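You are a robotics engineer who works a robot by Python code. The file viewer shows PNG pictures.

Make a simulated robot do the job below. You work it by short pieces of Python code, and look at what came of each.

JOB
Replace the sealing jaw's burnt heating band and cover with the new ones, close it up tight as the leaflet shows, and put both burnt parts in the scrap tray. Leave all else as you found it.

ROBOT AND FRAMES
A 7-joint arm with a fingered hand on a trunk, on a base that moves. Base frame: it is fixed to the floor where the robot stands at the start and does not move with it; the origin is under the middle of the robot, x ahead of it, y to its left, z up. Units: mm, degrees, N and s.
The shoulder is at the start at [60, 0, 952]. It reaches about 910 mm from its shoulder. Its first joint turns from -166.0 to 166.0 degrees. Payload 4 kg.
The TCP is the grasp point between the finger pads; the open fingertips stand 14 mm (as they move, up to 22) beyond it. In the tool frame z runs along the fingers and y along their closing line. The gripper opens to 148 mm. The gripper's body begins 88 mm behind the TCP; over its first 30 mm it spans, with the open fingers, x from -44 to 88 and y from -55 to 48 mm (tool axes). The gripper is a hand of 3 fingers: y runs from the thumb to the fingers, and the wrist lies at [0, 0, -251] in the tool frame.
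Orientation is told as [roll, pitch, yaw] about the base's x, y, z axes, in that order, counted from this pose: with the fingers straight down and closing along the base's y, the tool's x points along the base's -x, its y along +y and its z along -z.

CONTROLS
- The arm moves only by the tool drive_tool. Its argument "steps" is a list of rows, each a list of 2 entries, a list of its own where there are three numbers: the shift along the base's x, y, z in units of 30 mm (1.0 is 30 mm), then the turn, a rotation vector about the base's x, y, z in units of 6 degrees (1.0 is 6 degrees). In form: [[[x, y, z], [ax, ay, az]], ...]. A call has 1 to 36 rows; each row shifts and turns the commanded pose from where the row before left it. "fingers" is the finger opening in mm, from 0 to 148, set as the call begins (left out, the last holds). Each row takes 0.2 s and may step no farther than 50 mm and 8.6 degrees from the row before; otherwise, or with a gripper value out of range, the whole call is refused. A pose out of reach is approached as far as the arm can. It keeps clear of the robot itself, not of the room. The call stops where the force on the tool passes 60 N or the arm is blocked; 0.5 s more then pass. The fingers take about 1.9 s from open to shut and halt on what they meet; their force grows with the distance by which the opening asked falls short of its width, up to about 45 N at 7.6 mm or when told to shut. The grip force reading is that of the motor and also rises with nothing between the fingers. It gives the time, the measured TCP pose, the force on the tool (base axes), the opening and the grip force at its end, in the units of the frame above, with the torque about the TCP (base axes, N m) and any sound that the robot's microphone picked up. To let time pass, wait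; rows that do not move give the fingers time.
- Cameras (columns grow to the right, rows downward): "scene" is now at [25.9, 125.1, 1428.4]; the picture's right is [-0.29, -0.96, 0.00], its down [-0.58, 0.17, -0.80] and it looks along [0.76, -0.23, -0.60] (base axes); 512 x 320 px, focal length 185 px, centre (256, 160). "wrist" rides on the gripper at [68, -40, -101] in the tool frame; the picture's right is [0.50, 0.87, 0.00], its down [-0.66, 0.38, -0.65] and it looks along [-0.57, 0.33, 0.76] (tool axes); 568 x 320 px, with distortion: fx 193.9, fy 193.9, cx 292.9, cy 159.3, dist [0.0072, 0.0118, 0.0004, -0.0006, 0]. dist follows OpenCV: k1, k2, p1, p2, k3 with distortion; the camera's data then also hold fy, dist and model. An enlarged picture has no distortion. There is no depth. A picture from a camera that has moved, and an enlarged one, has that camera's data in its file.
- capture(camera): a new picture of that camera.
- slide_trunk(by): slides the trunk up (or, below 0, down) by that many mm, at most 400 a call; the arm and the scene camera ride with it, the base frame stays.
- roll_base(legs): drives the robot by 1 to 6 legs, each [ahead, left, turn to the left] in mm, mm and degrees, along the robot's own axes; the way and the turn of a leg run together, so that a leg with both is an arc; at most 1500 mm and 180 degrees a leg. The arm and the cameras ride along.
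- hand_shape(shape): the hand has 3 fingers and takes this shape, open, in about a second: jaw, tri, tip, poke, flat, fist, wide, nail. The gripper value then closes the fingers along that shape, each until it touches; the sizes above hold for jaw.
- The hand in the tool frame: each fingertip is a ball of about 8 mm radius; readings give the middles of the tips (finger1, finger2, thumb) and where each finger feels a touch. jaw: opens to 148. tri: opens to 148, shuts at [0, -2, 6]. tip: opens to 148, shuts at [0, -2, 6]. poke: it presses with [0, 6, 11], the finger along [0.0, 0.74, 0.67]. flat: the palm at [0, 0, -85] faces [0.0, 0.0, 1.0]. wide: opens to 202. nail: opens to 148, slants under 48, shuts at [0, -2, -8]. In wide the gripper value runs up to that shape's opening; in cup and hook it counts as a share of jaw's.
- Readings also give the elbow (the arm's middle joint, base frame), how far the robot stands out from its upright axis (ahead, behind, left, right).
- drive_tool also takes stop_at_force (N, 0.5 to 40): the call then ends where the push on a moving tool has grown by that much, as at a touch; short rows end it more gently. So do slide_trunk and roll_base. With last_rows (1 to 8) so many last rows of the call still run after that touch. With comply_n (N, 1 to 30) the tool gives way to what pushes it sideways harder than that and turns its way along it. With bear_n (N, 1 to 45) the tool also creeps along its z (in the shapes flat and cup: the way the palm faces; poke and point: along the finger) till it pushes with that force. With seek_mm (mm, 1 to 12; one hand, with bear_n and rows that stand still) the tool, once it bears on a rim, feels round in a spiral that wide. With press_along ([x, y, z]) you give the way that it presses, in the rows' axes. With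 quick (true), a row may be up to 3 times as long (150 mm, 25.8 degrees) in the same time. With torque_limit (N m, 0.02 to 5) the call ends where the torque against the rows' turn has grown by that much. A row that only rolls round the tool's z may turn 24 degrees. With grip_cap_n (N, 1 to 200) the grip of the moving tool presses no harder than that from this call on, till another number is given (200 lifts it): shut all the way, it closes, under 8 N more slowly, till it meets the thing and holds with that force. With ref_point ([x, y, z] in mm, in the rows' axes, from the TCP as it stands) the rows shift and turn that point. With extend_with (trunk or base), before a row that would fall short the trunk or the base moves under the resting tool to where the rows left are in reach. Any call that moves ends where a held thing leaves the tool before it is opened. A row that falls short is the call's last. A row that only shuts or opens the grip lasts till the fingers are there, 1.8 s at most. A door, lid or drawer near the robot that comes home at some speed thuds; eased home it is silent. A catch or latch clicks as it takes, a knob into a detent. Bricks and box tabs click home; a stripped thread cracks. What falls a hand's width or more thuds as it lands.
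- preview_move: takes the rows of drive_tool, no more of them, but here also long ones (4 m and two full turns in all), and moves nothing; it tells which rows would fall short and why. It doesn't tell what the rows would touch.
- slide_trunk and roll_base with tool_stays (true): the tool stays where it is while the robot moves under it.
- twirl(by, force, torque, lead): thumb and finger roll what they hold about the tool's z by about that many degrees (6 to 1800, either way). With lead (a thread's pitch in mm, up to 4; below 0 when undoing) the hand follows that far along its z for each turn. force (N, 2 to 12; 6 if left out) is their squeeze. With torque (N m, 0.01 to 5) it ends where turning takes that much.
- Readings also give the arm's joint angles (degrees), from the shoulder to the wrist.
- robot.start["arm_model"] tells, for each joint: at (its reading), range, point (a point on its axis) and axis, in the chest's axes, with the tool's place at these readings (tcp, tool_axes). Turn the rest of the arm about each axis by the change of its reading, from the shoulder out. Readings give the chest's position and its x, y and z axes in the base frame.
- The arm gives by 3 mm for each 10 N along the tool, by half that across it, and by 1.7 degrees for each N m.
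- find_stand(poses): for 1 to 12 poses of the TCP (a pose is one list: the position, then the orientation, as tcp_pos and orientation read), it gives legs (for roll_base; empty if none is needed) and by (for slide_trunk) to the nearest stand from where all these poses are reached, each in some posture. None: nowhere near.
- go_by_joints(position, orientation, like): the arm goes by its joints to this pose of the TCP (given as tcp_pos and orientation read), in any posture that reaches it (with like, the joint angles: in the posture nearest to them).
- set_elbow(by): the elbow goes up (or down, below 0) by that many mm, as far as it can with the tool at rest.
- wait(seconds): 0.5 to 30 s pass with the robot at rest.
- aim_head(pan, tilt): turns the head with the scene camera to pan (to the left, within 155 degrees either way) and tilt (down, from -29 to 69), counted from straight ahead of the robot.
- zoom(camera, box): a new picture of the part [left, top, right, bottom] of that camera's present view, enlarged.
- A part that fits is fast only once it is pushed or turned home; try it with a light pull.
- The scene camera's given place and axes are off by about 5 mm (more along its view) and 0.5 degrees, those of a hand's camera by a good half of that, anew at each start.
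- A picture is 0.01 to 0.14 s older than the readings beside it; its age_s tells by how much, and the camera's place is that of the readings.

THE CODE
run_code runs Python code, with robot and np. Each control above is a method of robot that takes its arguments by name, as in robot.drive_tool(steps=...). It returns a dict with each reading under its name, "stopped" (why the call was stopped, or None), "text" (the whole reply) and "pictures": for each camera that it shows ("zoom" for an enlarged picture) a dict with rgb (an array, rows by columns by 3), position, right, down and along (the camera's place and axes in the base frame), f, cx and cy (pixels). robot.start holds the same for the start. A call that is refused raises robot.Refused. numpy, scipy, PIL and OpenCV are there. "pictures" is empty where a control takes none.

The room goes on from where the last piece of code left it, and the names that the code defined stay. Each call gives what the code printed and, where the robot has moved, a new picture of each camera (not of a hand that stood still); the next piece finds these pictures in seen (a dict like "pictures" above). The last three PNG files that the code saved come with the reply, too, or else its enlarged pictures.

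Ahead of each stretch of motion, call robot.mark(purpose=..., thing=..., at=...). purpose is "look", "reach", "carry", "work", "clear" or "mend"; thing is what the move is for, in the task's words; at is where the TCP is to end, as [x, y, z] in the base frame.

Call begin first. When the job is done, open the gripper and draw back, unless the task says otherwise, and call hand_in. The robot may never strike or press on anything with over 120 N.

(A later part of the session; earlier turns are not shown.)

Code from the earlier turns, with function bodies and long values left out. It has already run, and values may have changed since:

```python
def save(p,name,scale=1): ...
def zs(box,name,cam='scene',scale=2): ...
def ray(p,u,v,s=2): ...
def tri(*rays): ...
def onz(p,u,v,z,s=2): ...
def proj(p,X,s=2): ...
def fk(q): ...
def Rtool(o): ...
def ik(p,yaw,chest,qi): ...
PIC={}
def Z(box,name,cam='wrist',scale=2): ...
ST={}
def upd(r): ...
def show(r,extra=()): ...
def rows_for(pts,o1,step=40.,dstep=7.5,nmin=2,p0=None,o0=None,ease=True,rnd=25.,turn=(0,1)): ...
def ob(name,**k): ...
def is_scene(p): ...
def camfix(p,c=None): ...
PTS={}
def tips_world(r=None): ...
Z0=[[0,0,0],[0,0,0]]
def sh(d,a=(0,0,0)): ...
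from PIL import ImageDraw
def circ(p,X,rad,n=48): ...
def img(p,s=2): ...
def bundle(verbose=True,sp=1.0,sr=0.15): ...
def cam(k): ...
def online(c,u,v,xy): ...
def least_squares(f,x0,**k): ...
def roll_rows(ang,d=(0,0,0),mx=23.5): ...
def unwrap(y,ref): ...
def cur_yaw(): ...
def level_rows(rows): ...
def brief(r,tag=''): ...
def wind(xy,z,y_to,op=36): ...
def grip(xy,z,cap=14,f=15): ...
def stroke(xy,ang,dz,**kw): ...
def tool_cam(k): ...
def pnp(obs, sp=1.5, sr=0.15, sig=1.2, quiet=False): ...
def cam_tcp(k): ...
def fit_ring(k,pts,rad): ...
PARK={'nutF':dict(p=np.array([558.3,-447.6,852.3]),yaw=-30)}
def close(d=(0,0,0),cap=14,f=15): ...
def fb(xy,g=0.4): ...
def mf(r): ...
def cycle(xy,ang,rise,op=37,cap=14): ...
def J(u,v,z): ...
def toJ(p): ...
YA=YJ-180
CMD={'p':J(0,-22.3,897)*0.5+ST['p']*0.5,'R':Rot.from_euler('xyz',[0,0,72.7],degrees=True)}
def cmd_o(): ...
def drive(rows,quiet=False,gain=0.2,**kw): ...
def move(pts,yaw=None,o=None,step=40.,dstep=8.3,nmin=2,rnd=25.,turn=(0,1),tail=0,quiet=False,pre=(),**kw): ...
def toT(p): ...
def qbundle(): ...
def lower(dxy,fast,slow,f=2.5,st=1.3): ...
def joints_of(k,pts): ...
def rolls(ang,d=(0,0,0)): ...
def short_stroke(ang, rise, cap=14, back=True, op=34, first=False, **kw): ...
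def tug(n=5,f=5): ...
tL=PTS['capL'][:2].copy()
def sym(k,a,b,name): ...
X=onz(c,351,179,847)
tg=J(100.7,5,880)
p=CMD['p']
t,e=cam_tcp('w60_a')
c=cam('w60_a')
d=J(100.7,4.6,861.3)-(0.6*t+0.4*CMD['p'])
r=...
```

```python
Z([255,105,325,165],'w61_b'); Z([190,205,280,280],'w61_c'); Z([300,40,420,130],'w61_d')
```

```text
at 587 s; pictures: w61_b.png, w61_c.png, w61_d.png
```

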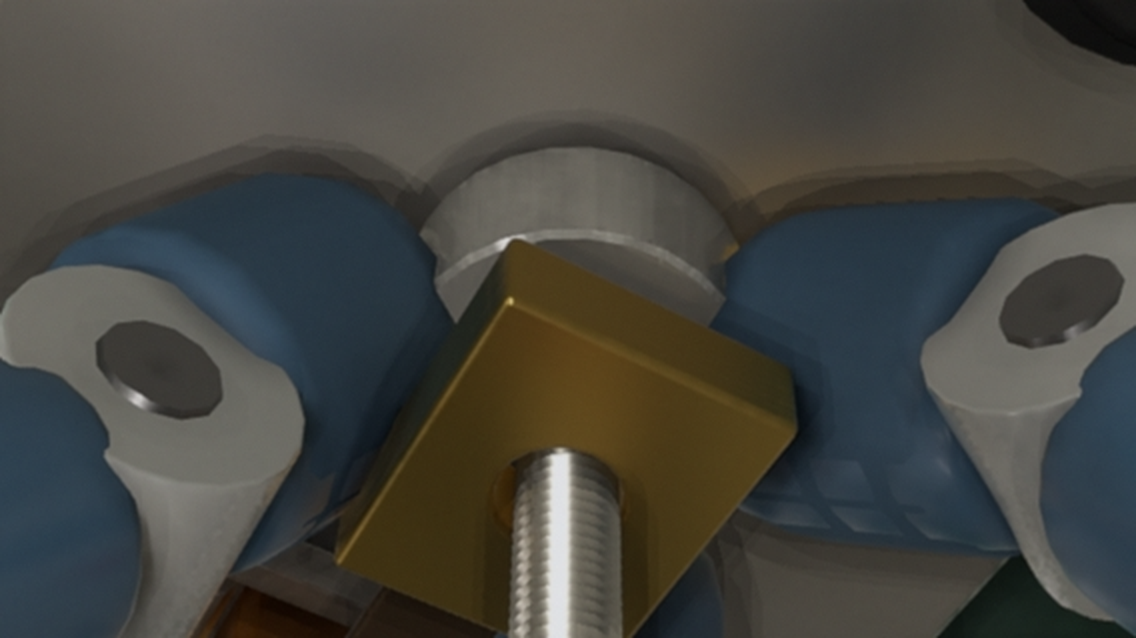

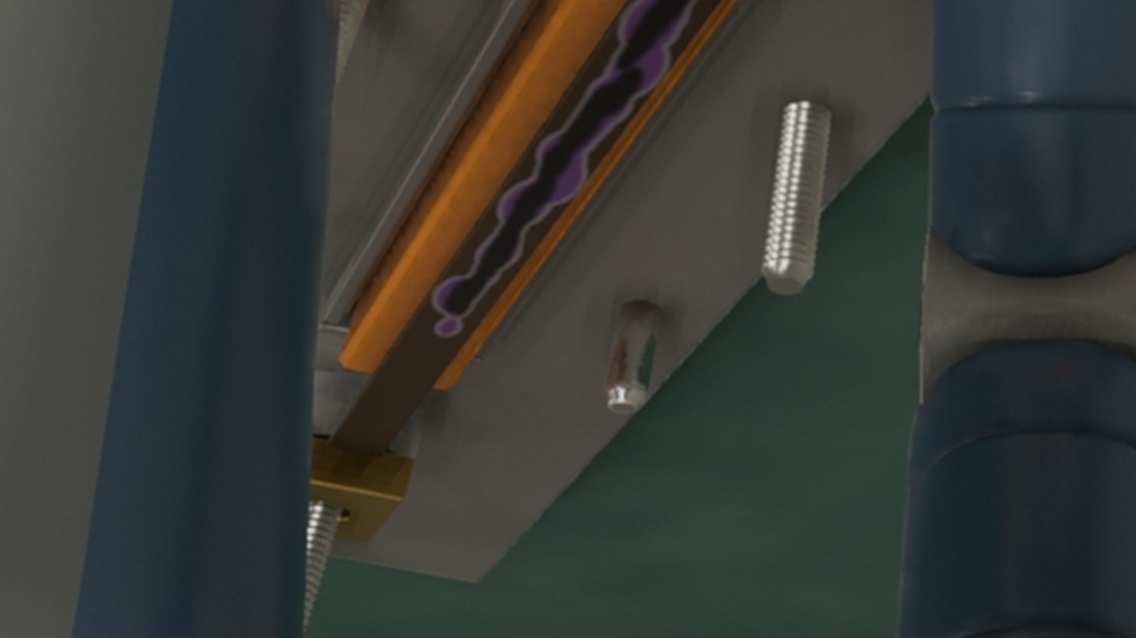

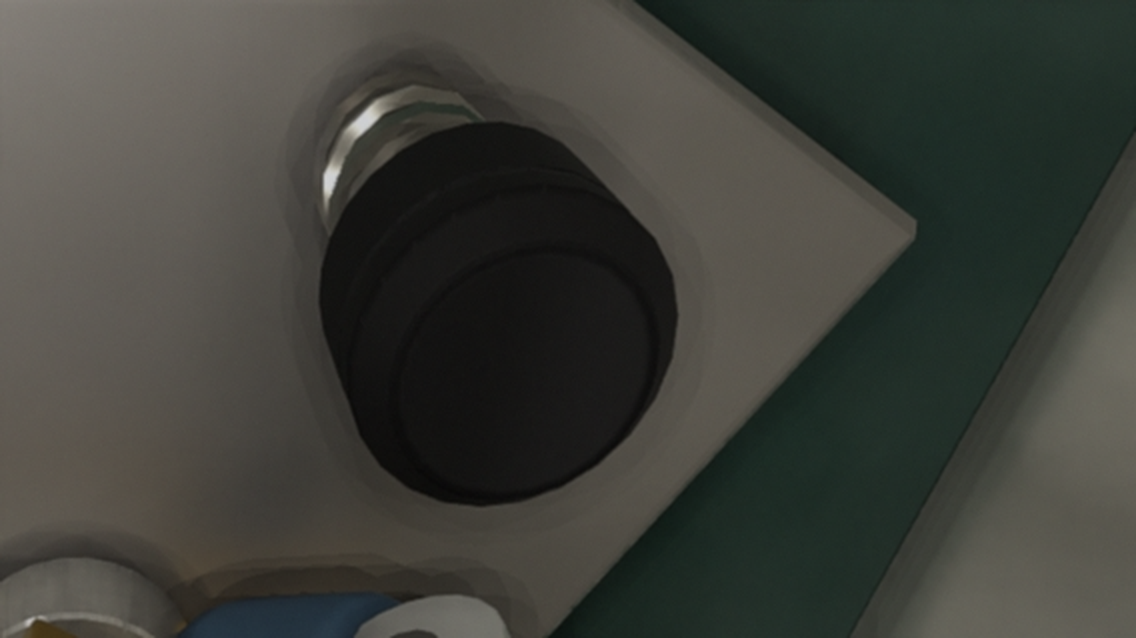

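```python
pnp([('w61_a',(541,438),'studL'),('w61_c',(786,284),'studB'),('w61_c',(622,408),'pinBR'),('w61_c',(478,581),'baseBR'),('w61_d',(916,235),J(174,39.4,844.2))])
t,e=cam_tcp('w61_b'); print(toJ(t),e)
c=cam('w61_b'); s_=PTS['studL']; dc=(c['position']-s_)*[1,1,0]; dc/=np.linalg.norm(dc)
for rr in (10,10.5): print('spacer bottom/top',online(c,578,147,s_+dc*rr)[2],online(c,578,232,s_+dc*rr)[2])
print('spacer dia',np.linalg.norm(onz(c,420,235,845)-onz(c,738,245,845)))
print('stud foot',online(c,565,447,s_+dc*3))
for z in (866,868,870): print(z,[toJ(onz(c,u,v,z)) for u,v in [(511,301),(797,432),(336,562)]])
R=Rtool(e); print([toJ(t+R@np.array(f)) for f in ST['r']['fingertips']],[toJ(t+R@np.array(f)) for f in ST['r']['touch']])
im=img(PIC['w61_b']); d=ImageDraw.Draw(im)
for f in ST['r']['fingertips']: d.line(circ(c,t+R@np.array(f),8),fill='yellow')
for f in ST['r']['touch']: d.line(circ(c,t+R@np.array(f),0.5),fill='red')
im.save('o.png')
```

```text
pose fix [-0.47 -1.64  0.11] [-0.06 -0.25 -0.11] res [-2.18  0.45 -0.36 -0.18  2.19 -4.22 -1.2   3.63  1.07  0.74]
[100.91   5.05 860.48] [   0.38   -0.09 -107.15]
spacer bottom/top 846.036073391992 855.7380420758178
spacer bottom/top 846.9235946546022 856.548459171468
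spacer dia 20.184211768735672
stud foot [895.98 -84.34 866.78]
866 [array([117.32,  -8.86, 866.  ]), array([117.53,   9.07, 866.  ]), array([ 96.24,  -9.18, 866.  ])]
868 [array([118.51,  -9.44, 868.  ]), array([118.72,   8.1 , 868.  ]), array([ 97.89,  -9.75, 868.  ])]
870 [array([119.71, -10.02, 870.  ]), array([119.91,   7.12, 870.  ]), array([ 99.55, -10.33, 870.  ])]
[array([114.32,  14.56, 855.82]), array([ 92.72,   9.07, 858.51]), array([100.28, -12.22, 855.26])] [array([112.12,  10.86, 855.7 ]), array([ 95.91,   6.86, 859.4 ]), array([102.89,  -8.23, 855.99])]
at 587 s; pictures: o.png
```

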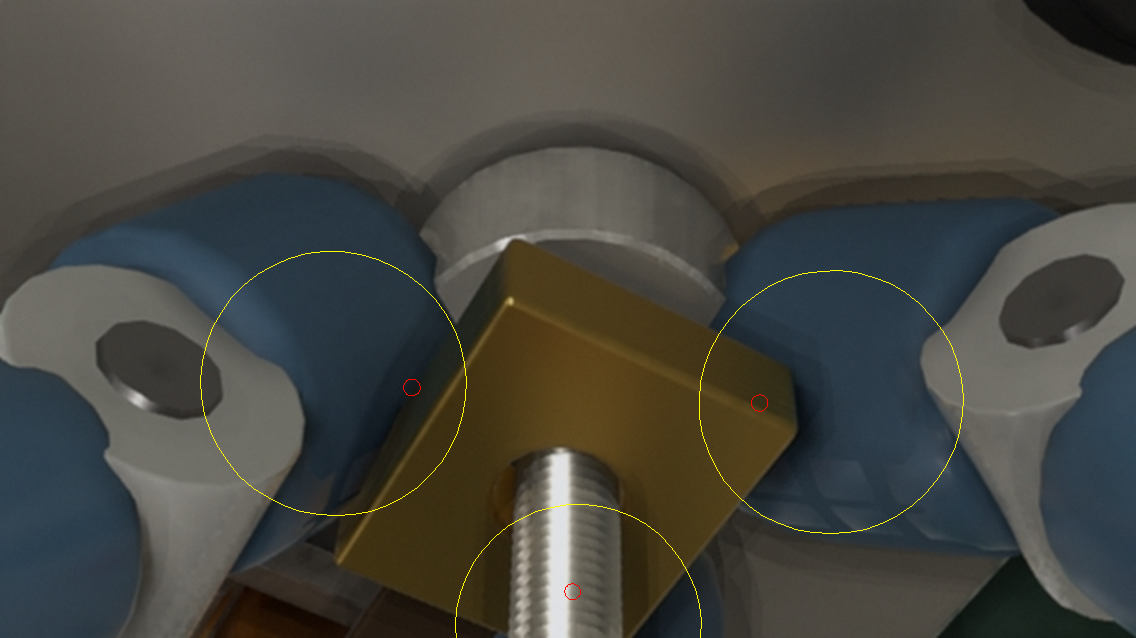

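```python
robot.mark(purpose='mend',thing='burnt heating band (grip the lug higher)',at=[899.5,-95.5,864.5])
r=drive([Z0,Z0,Z0,sh([0,0,1.6]),sh([0,0,1.6]),Z0],fingers=36,quiet=True); brief(r)
Z([255,105,325,165],'w62_b')
r=drive([Z0]*6,fingers=8,grip_cap_n=11)
Z([215,85,375,215],'w63_a')
```

```text
t 589.5 p [898.7 -94.4 863.6] o [   0.2    0.  -107.1] F [ 0.3 -0.3  0.2] Tz 0.0 gap 36.5 0.1  []
time=591.6 | tcp_pos=[898.8, -94.6, 863.7] | orientation=[0.3, -0.1, -107.2] | contact_force=[-0.4, -0.6, 0.1] | wrist_torque=[0.01, 0.04, -0.06] | finger_gap=22.0 | finger_force=11.0 | fingertips=[[8.7, 10.3, 3.7], [-9.3, 5.7, 2.6], [0.2, -18.5, 5.4]] | stopped=None
    mean force: [-0.23, 0.08, 0.31]
    touch: [[8.8, 3.4, 4.9], [-5.2, 2.9, 2.9], [0.2, -14.1, 4.9]]
    joint angles: [-8.1, 61.6, 0.1, 65.9, -0.3, 52.3, 25.8]
    joints allow a turn about the tool's z of: [170.0, -220.0]
    cmd [899.12 -95.17 864.18] [   0.15   -0.02 -107.17]
at 592 s; pictures: scene, wrist, w62_b.png, w63_a.png
```

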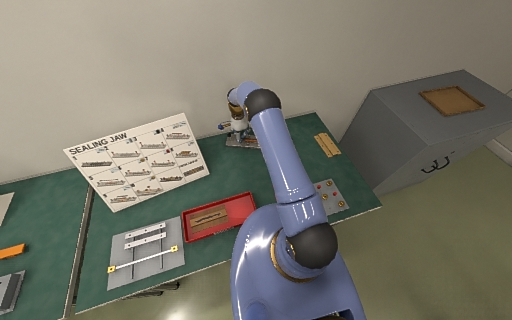

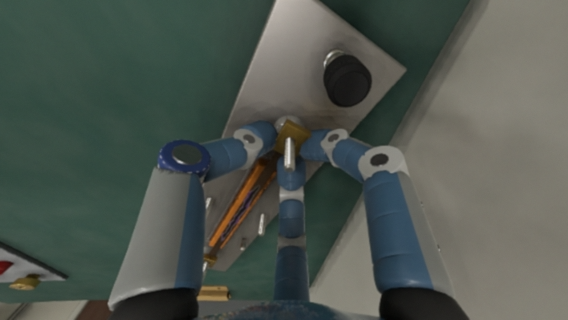

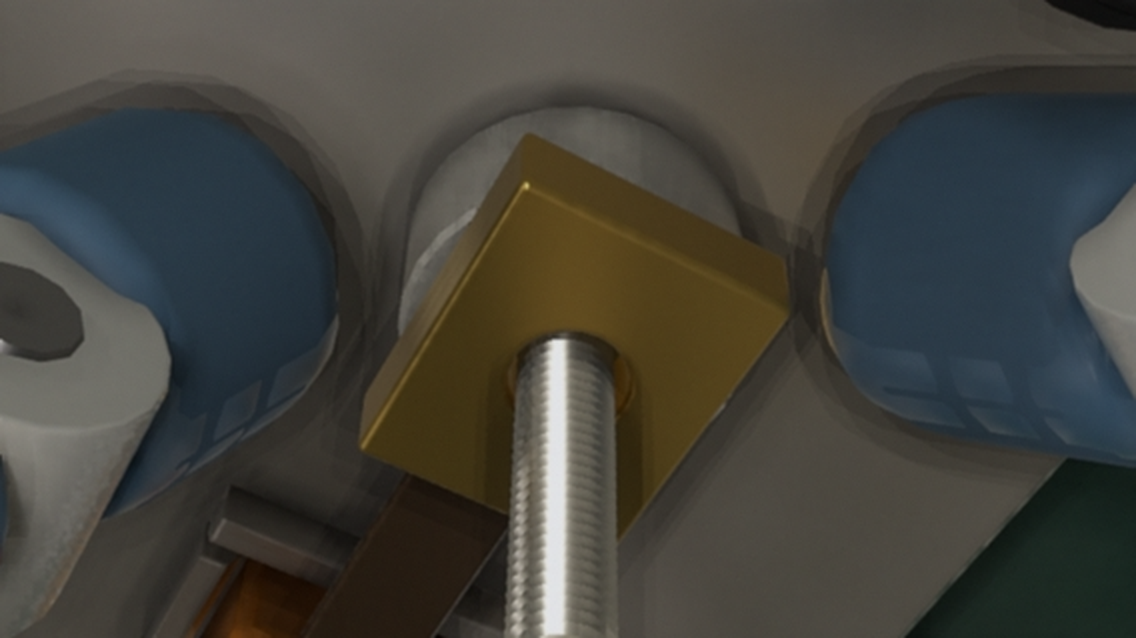

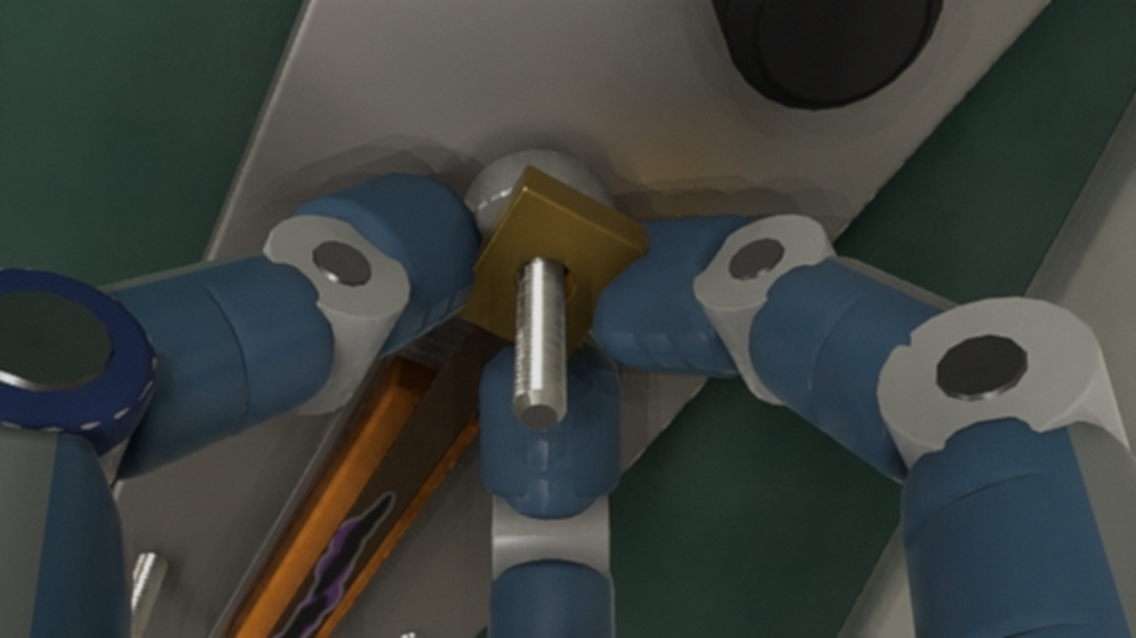

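```python
robot.mark(purpose='carry',thing='burnt heating band',at=[495,140,860])
r=drive([sh([0,0,1.5])]*2+[sh([0,0,2.3])]*3+[Z0,Z0],stop_at_force=4)
Z([215,85,375,215],'w64_a'); Z([190,205,280,280],'w64_c'); Z([218,115,303,168],'s64',cam='scene')
```

```text
time=593.5 | tcp_pos=[899.2, -95.5, 873.6] | orientation=[0.3, -0.1, -107.3] | contact_force=[-1.0, 0.1, -0.6] | wrist_torque=[-0.03, 0.02, -0.08] | finger_gap=22.4 | finger_force=10.9 | fingertips=[[10.6, 8.5, 2.7], [-9.1, 4.7, 2.3], [-0.4, -18.1, 6.1]] | stopped=None
    mean force: [-0.62, -0.5, -0.07]
    touch: [[10.1, 3.0, 4.3], [-6.0, 1.2, 2.5], [-0.1, -13.8, 4.4]]
    joint angles: [-8.1, 60.5, 0.1, 66.2, -0.3, 53.2, 25.7]
    joints allow a turn about the tool's z of: [170.0, -220.0]
    cmd [899.14 -95.23 873.98] [   0.18   -0.04 -107.19]
at 593 s; pictures: scene, wrist, w64_a.png, w64_c.png, s64.png
```

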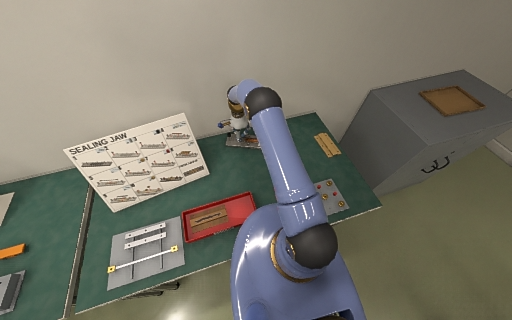

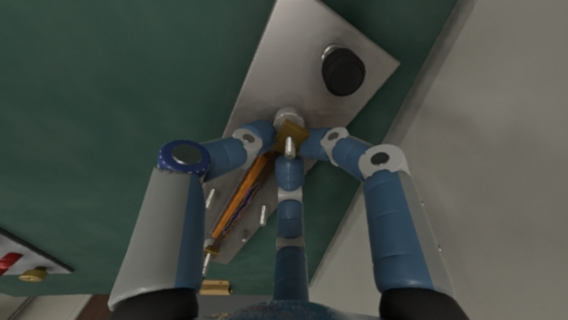

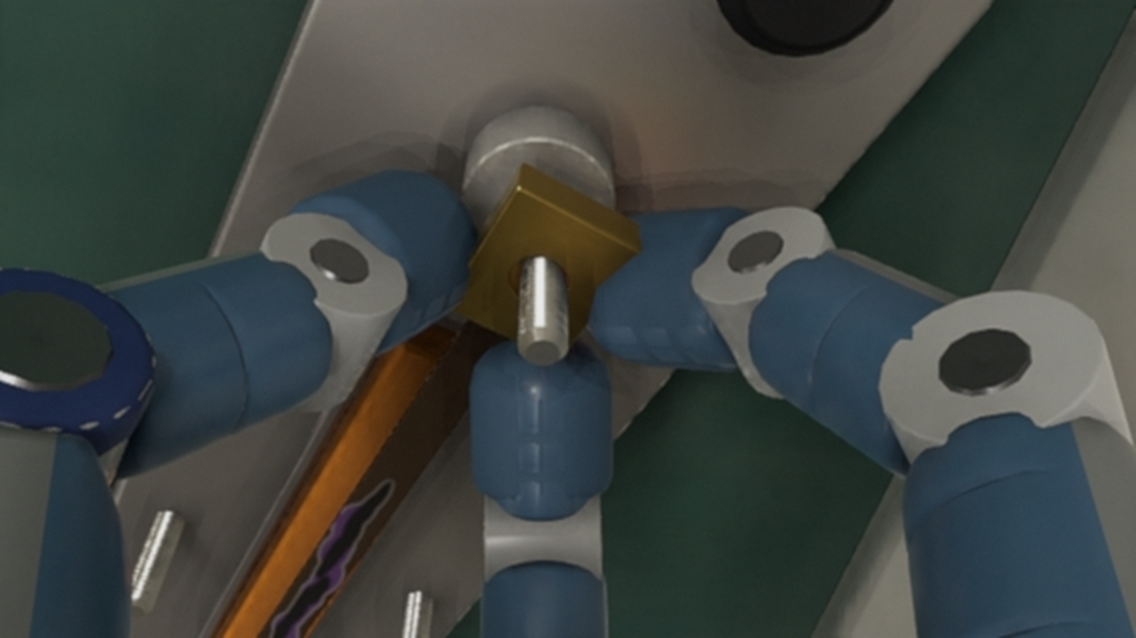

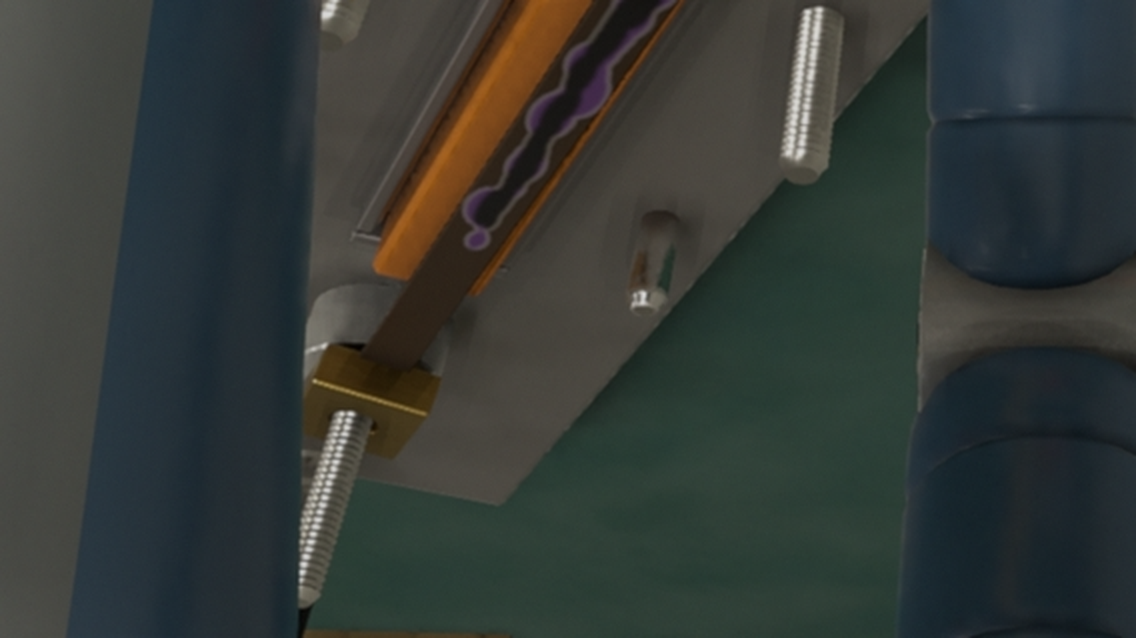

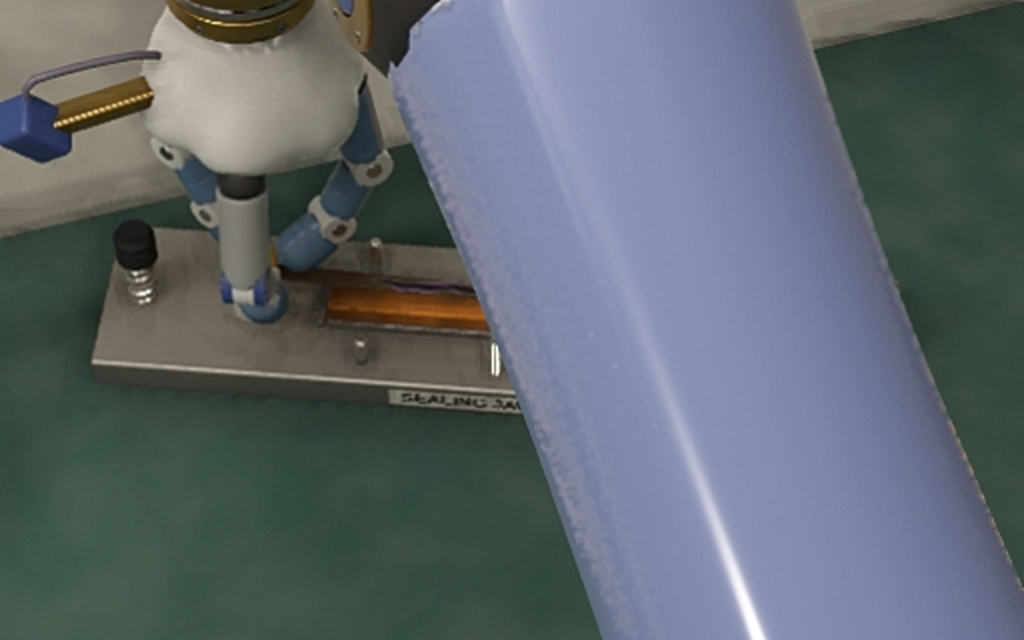

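```python
r=drive([Z0,Z0,Z0]+[sh([0,0,2])]*4+[Z0,Z0],stop_at_force=4,grip_cap_n=22)
Z([215,85,375,215],'w65_a'); Z([190,205,280,280],'w65_c')
```

```text
time=595.8 | tcp_pos=[899.4, -96.0, 881.0] | orientation=[0.3, -0.1, -107.3] | contact_force=[-1.4, -1.9, -1.4] | wrist_torque=[0.02, 0.01, -0.14] | finger_gap=21.3 | finger_force=21.9 | fingertips=[[5.7, 9.0, 3.5], [-7.6, 3.0, 1.0], [-0.2, -18.7, 4.8]] | stopped=stopped in row 9: the force on the tool changed by as much as was asked; the commanded pose now lies on the row's line, as far along as the tool got
    mean force: [-2.5, -4.23, -0.67]
    touch: [[6.3, 3.4, 2.3], [-4.3, 1.3, 3.2], [-0.3, -14.5, 5.3]]
    joint angles: [-8.0, 59.8, 0.1, 66.5, -0.3, 53.7, 25.7]
    joints allow a turn about the tool's z of: [170.0, -220.0]
    stopped in row 9: the force on the tool changed by as much as was asked; the commanded pose now lies on the row's line, as far along as the tool got
    cmd [899.4 -96.  881. ] [   0.18   -0.04 -107.19]
at 596 s; pictures: scene, wrist, w65_a.png, w65_c.png
```

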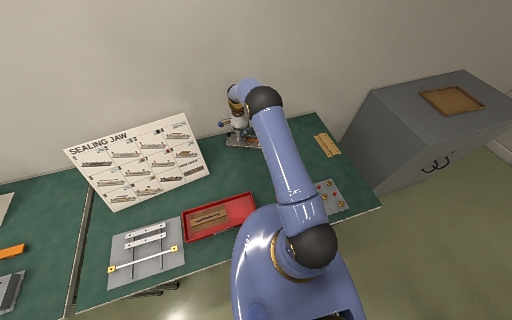

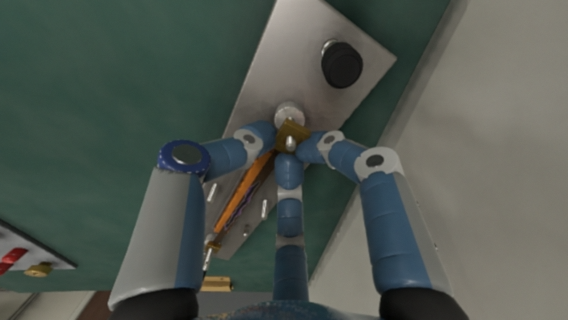

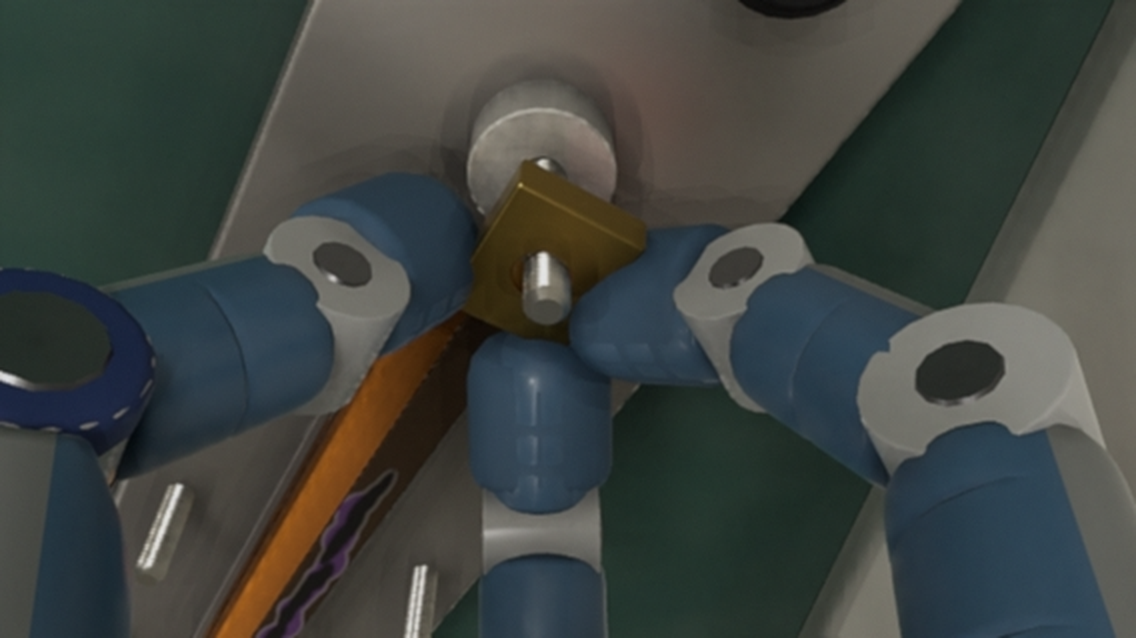

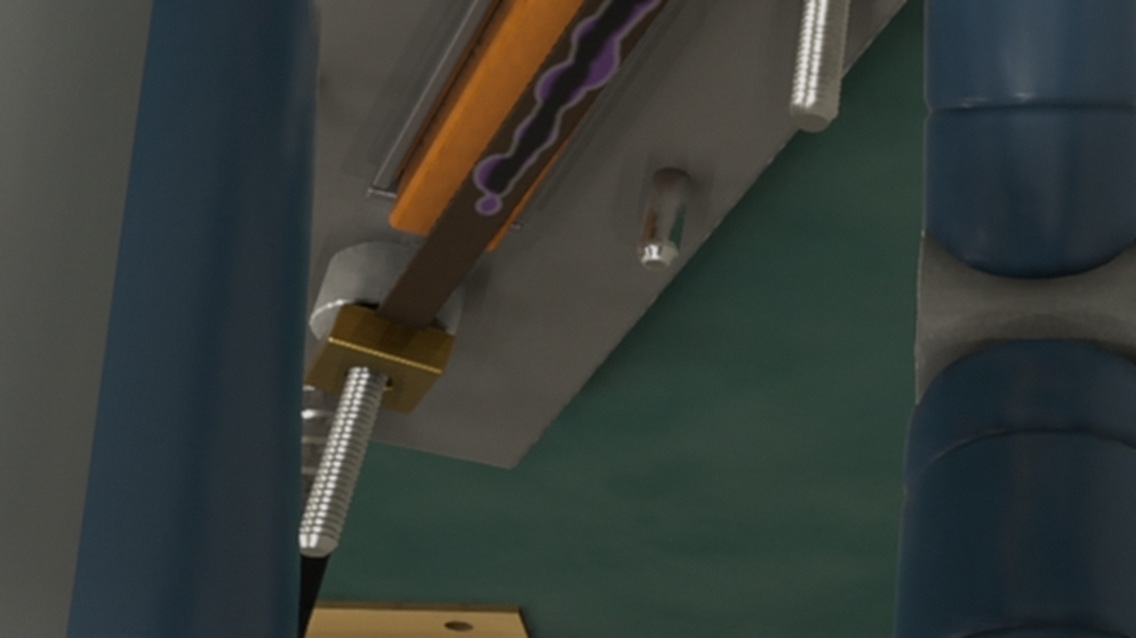

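```python
robot.mark(purpose='mend',thing='burnt heating band (set back, to take it at its middle)',at=[899,-96,864])
r=drive([sh([-0.3,-0.6,-2])]+[sh([0,0,-3])]*4+[sh([0,0,-1.2])]*2,stop_at_force=5,grip_cap_n=11,quiet=True); brief(r)
r=drive([Z0,Z0,sh([0,0,5]),sh([0,0,12]),sh([0,0,16]),sh([0,0,14]),sh([0,0,6])],fingers=36,quiet=True); brief(r)
robot.mark(purpose='reach',thing='burnt heating band (middle)',at=J(13.3,5,856).tolist())
upd(robot.hand_shape(shape='nail'))
tg=J(13.3,5,872)
r=move([[tg[0],tg[1],CMD['p'][2]],tg],yaw=YA,rnd=40,step=14,tail=6,fingers=17)
Z([215,85,375,215],'w66_a'); Z([200,0,440,260],'w66_b')
```

```text
t 597.7 p [899.7 -96.8 868.3] o [   0.3   -0.1 -107.2] F [-1.4  1.   1.4] Tz -0.06 gap 21.0 11.2 stopped in row 7: the force on the tool changed by as much as was asked; the commanded pose now lies on the row's line, as far along as the tool got []
 t 600.4 p [899.2 -96.2 922.3] o [   0.3   -0.1 -107.2] F [0.  0.  0.5] Tz 0.01 gap 37.1 0.0  []
time=604.8 | tcp_pos=[872.7, -179.8, 873.0] | orientation=[0.3, -0.2, -107.2] | contact_force=[0.8, -0.6, -0.2] | wrist_torque=[-0.02, -0.01, 0.02] | finger_gap=16.6 | finger_force=0.2 | fingertips=[[14.5, 7.8, -7.7], [-14.6, 8.4, -7.3], [0.4, -17.1, -7.4]] | stopped=None
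    joint angles: [-0.1, 55.3, -0.1, 77.6, -0.1, 46.9, 17.5]
    joints allow a turn about the tool's z of: [190.0, -220.0]
    cmd [ 873.57 -179.54  872.15] [   0.05   -0.03 -107.23]
at 605 s; pictures: scene, wrist, w66_a.png, w66_b.png
```

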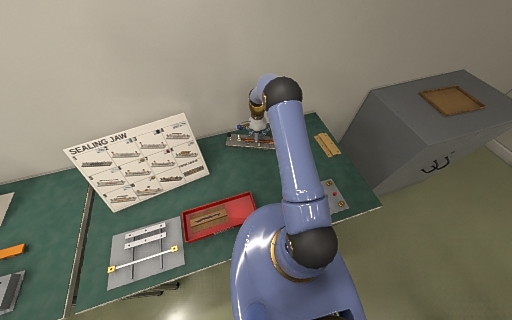

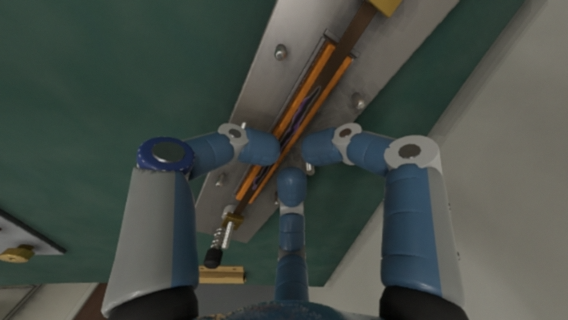

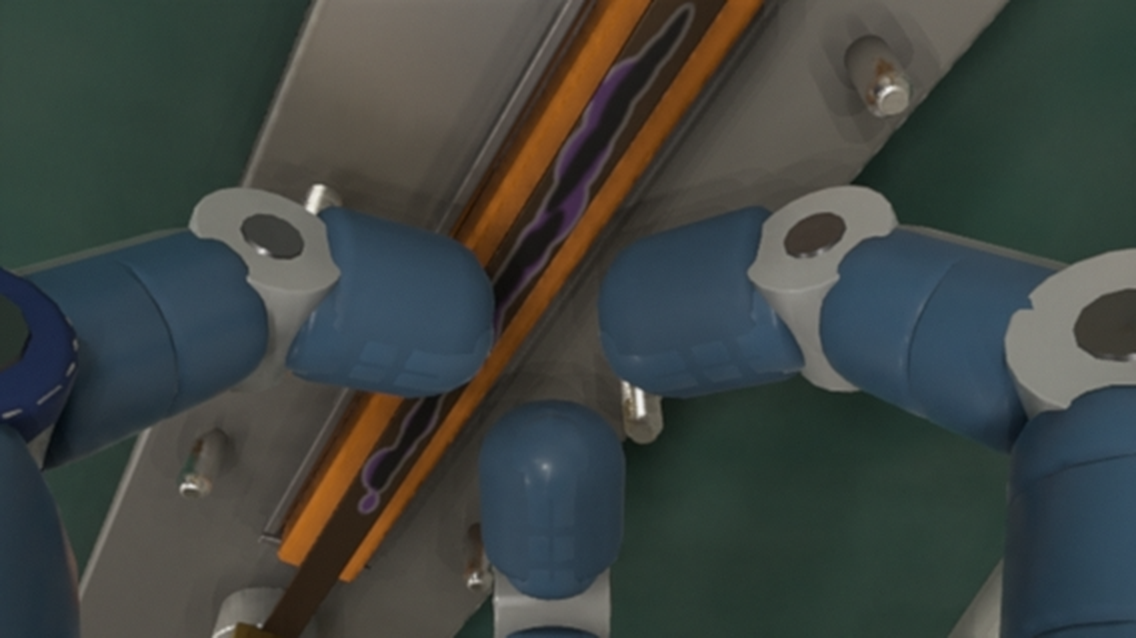

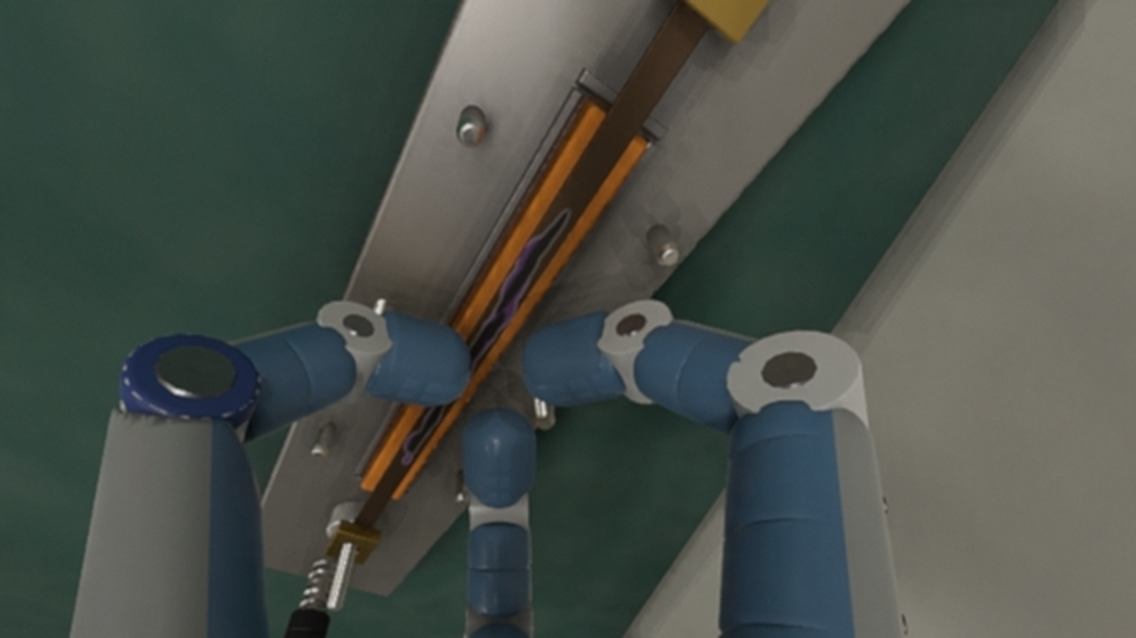

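```python
pnp([('w66_a',(892,101),'pinBL'),('w66_a',(192,490),'pinFR'),('w66_a',(477,585),'pinBR'),('w66_a',(644,434),'studB'),('w66_b',(468,134),'pinFL'),('w66_b',(335,606),'studR')])
t,e=cam_tcp('w66_a'); print(toJ(t),e,toJ(CMD['p']))
c=cam('w66_a'); print('strip',[toJ(onz(c,u,v,855)) for u,v in [(652,0),(728,0),(302,566),(339,578)]]); print('pad',[toJ(onz(c,u,v,853.5)) for u,v in [(279,560),(352,583),(764,0)]])
```

```text
pose fix [0.73 0.33 0.32] [-0.04  0.15  0.06] res [ 0.09  0.37 -1.76  1.43  1.92 -0.88 -0.06 -1.86  0.41  0.94 -0.6   0.46]
[ 12.43   4.63 872.46] [  -0.08   -0.24 -107.22] [ 13.21   4.87 872.15]
strip [array([ 52.85,  -4.57, 855.  ]), array([ 57.37,   3.34, 855.  ]), array([-73.57,  -3.17, 855.  ]), array([-73.61,   4.55, 855.  ])]
pad [array([-76.05,  -7.35, 853.5 ]), array([-75.93,   7.96, 853.5 ]), array([ 59.19,   7.63, 853.5 ])]
at 605 s; pictures: none, as the robot has not moved
```

```python
d=(J(13.2,4.8,0)-(0.7*t+0.3*CMD['p']))[:2]; print(d)
r=lower(d,11,9,f=2.0,st=0.9)
Z([235,105,345,185],'w67_a')
```

```text
[0.25 0.48]
time=607.5 | tcp_pos=[873.7, -179.4, 854.7] | orientation=[0.3, -0.1, -107.2] | contact_force=[-0.8, 0.0, 2.0] | wrist_torque=[0.0, -0.02, -0.02] | finger_gap=16.8 | finger_force=0.0 | fingertips=[[14.5, 7.8, -7.7], [-14.6, 8.4, -7.3], [0.4, -17.1, -7.4]] | stopped=stopped in row 11: the force on the tool changed by as much as was asked; the commanded pose now lies on the row's line, as far along as the tool got
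    touch: [[12.2, 2.4, 0.2], -, [2.0, -11.1, -0.2]]
    joint angles: [-0.1, 57.3, -0.2, 77.0, -0.1, 45.5, 17.5]
    joints allow a turn about the tool's z of: [190.0, -220.0]
    stopped in row 11: the force on the tool changed by as much as was asked; the commanded pose now lies on the row's line, as far along as the tool got
    cmd [ 873.7 -179.4  854.7] [   0.05   -0.03 -107.23]
at 607 s; pictures: scene, wrist, w67_a.png
```

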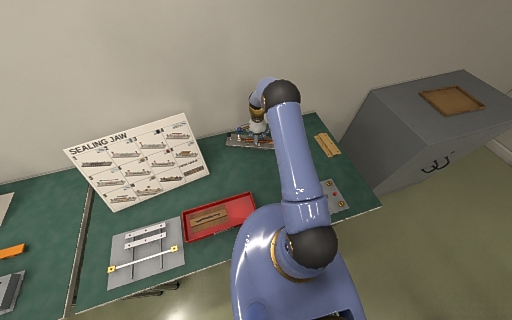

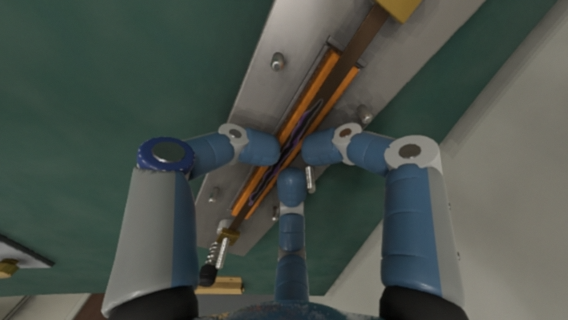

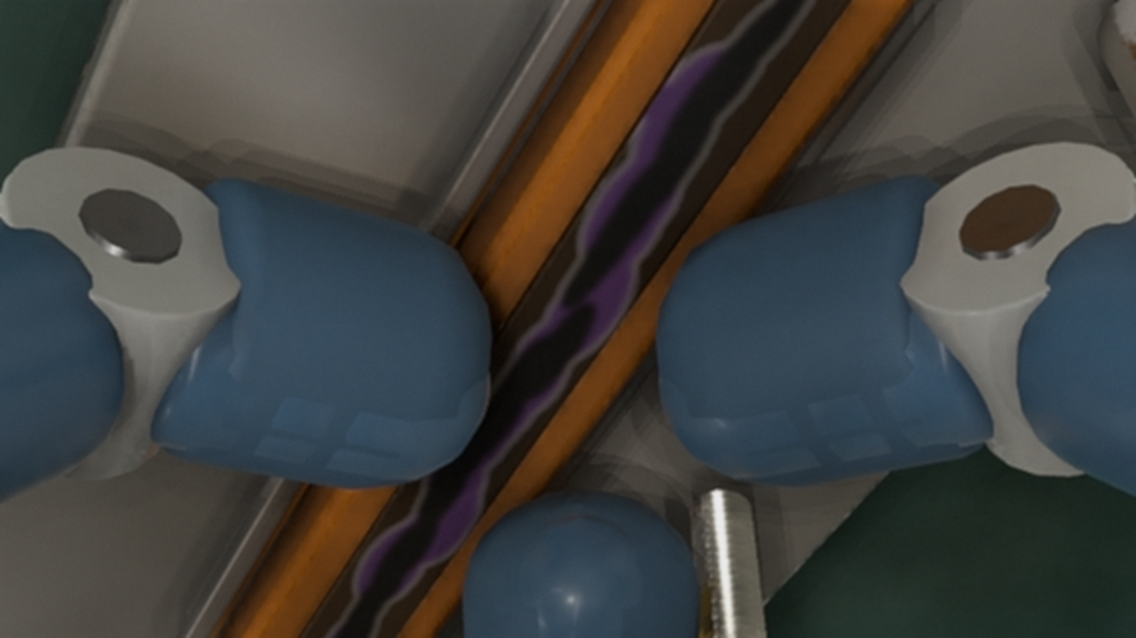

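```python
r=drive([Z0]*8,fingers=0,grip_cap_n=5,bear_n=3)
Z([235,105,345,185],'w68_a')
```

```text
time=609.6 | tcp_pos=[873.5, -179.4, 854.6] | orientation=[0.3, -0.1, -107.2] | contact_force=[0.4, 0.5, 2.9] | wrist_torque=[-0.02, 0.02, 0.0] | finger_gap=7.3 | finger_force=5.6 | fingertips=[[6.8, 5.6, -9.0], [-5.9, 6.8, -8.5], [0.3, -14.1, -7.9]] | stopped=None
    mean force: [-0.27, -0.49, 3.13]
    touch: [[2.6, 1.9, -2.5], [-1.9, 2.4, -2.9], [-0.2, -9.5, -0.9]]
    joint angles: [-0.1, 57.3, -0.1, 77.0, -0.1, 45.5, 17.5]
    joints allow a turn about the tool's z of: [190.0, -220.0]
    cmd [ 873.5 -179.4  854.6] [   0.05   -0.03 -107.23]
at 610 s; pictures: scene, wrist, w68_a.png
```

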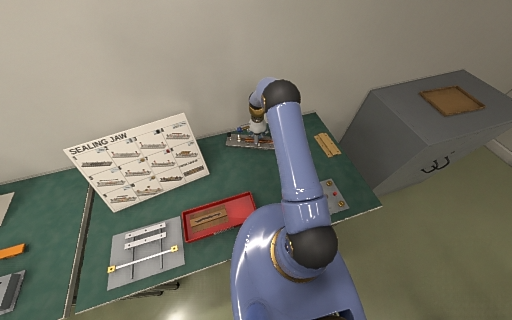

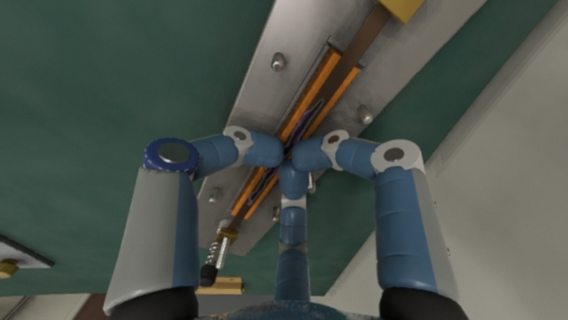

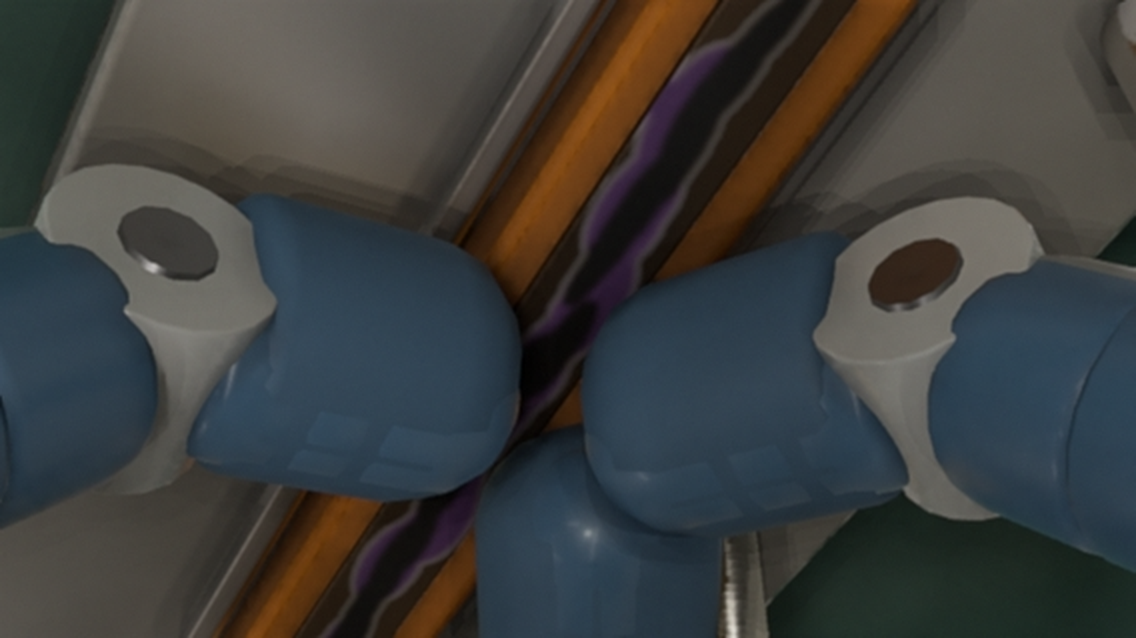

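```python
robot.mark(purpose='carry',thing='burnt heating band',at=[495,50,850])
r=drive([sh([0,0,2])]*4+[Z0,Z0],stop_at_force=6)
Z([200,0,440,260],'w69_b'); Z([190,205,280,280],'w69_c')
```

```text
time=611.0 | tcp_pos=[873.2, -179.5, 861.0] | orientation=[0.3, -0.1, -107.2] | contact_force=[-0.5, -0.6, -1.2] | wrist_torque=[0.0, -0.02, -0.03] | finger_gap=6.1 | finger_force=4.8 | fingertips=[[6.8, 4.9, -8.8], [-6.9, 5.5, -8.8], [0.3, -14.1, -7.9]] | stopped=None
    mean force: [0.6, -0.58, -0.67]
    touch: [[3.0, 1.3, -3.4], [-2.2, 1.6, -4.0], [-0.3, -9.4, -0.5]]
    joint angles: [-0.2, 56.5, -0.2, 77.2, -0.1, 46.1, 17.5]
    joints allow a turn about the tool's z of: [190.0, -220.0]
    cmd [ 873.44 -179.42  862.28] [   0.1    -0.04 -107.22]
at 611 s; pictures: scene, wrist, w69_b.png, w69_c.png
```

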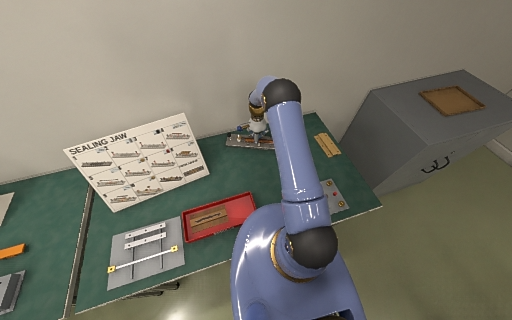

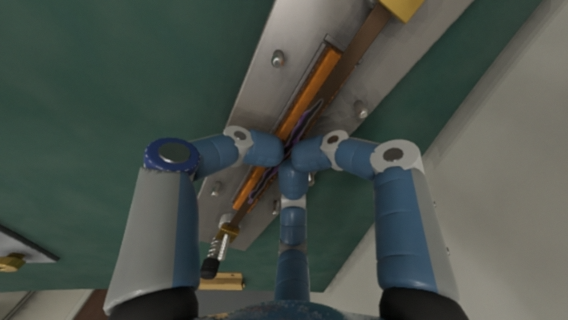

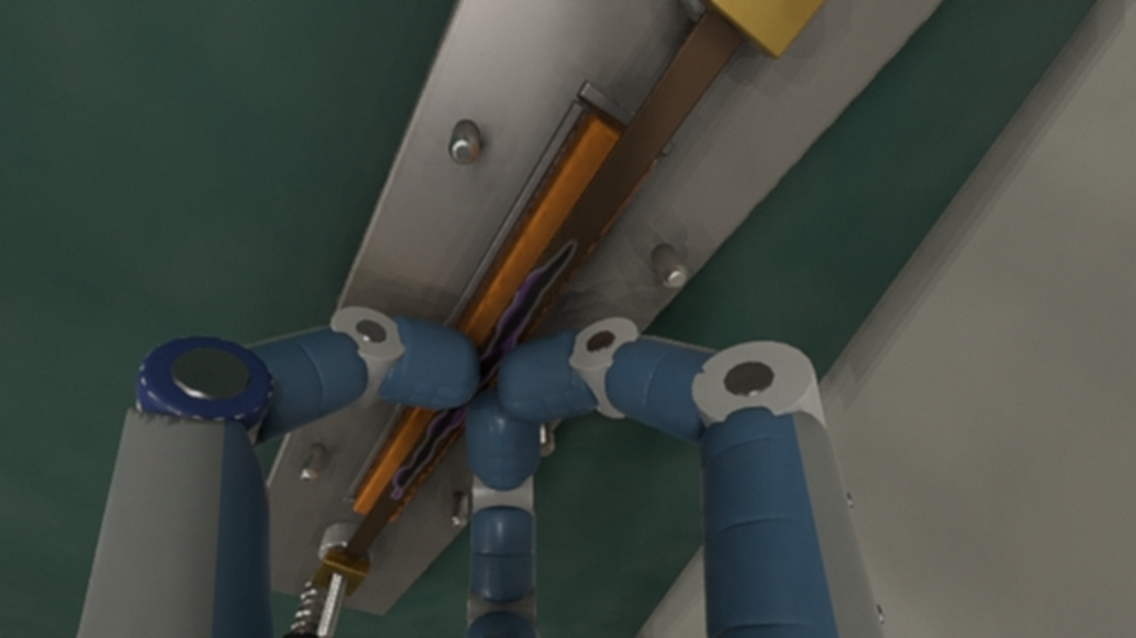

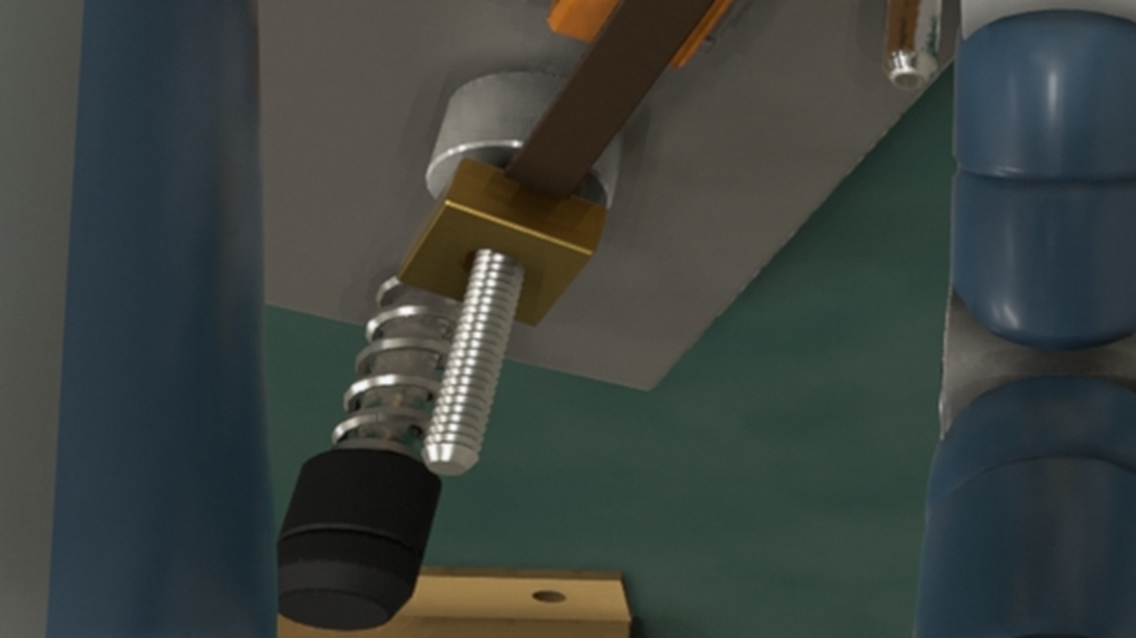

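```python
r=drive([sh([0,0,2])]*6+[Z0,Z0],stop_at_force=4)
Z([200,0,440,260],'w70_b'); Z([190,205,280,280],'w70_c')
```

```text
time=612.8 | tcp_pos=[874.1, -179.1, 874.5] | orientation=[0.3, -0.1, -107.2] | contact_force=[-0.2, -0.5, -0.7] | wrist_torque=[-0.01, -0.02, 0.02] | finger_gap=6.1 | finger_force=4.7 | fingertips=[[6.8, 4.9, -8.8], [-6.9, 5.5, -8.8], [0.3, -14.1, -7.9]] | stopped=None
    mean force: [-0.24, 0.02, -0.25]
    touch: [[2.0, 2.4, -4.1], [-2.0, 1.6, -4.9], [0.3, -8.8, -0.5]]
    joint angles: [-0.1, 55.2, -0.2, 77.3, -0.1, 47.3, 17.5]
    joints allow a turn about the tool's z of: [190.0, -220.0]
    cmd [ 873.57 -179.36  874.32] [   0.14   -0.06 -107.22]
at 613 s; pictures: scene, wrist, w70_b.png, w70_c.png
```

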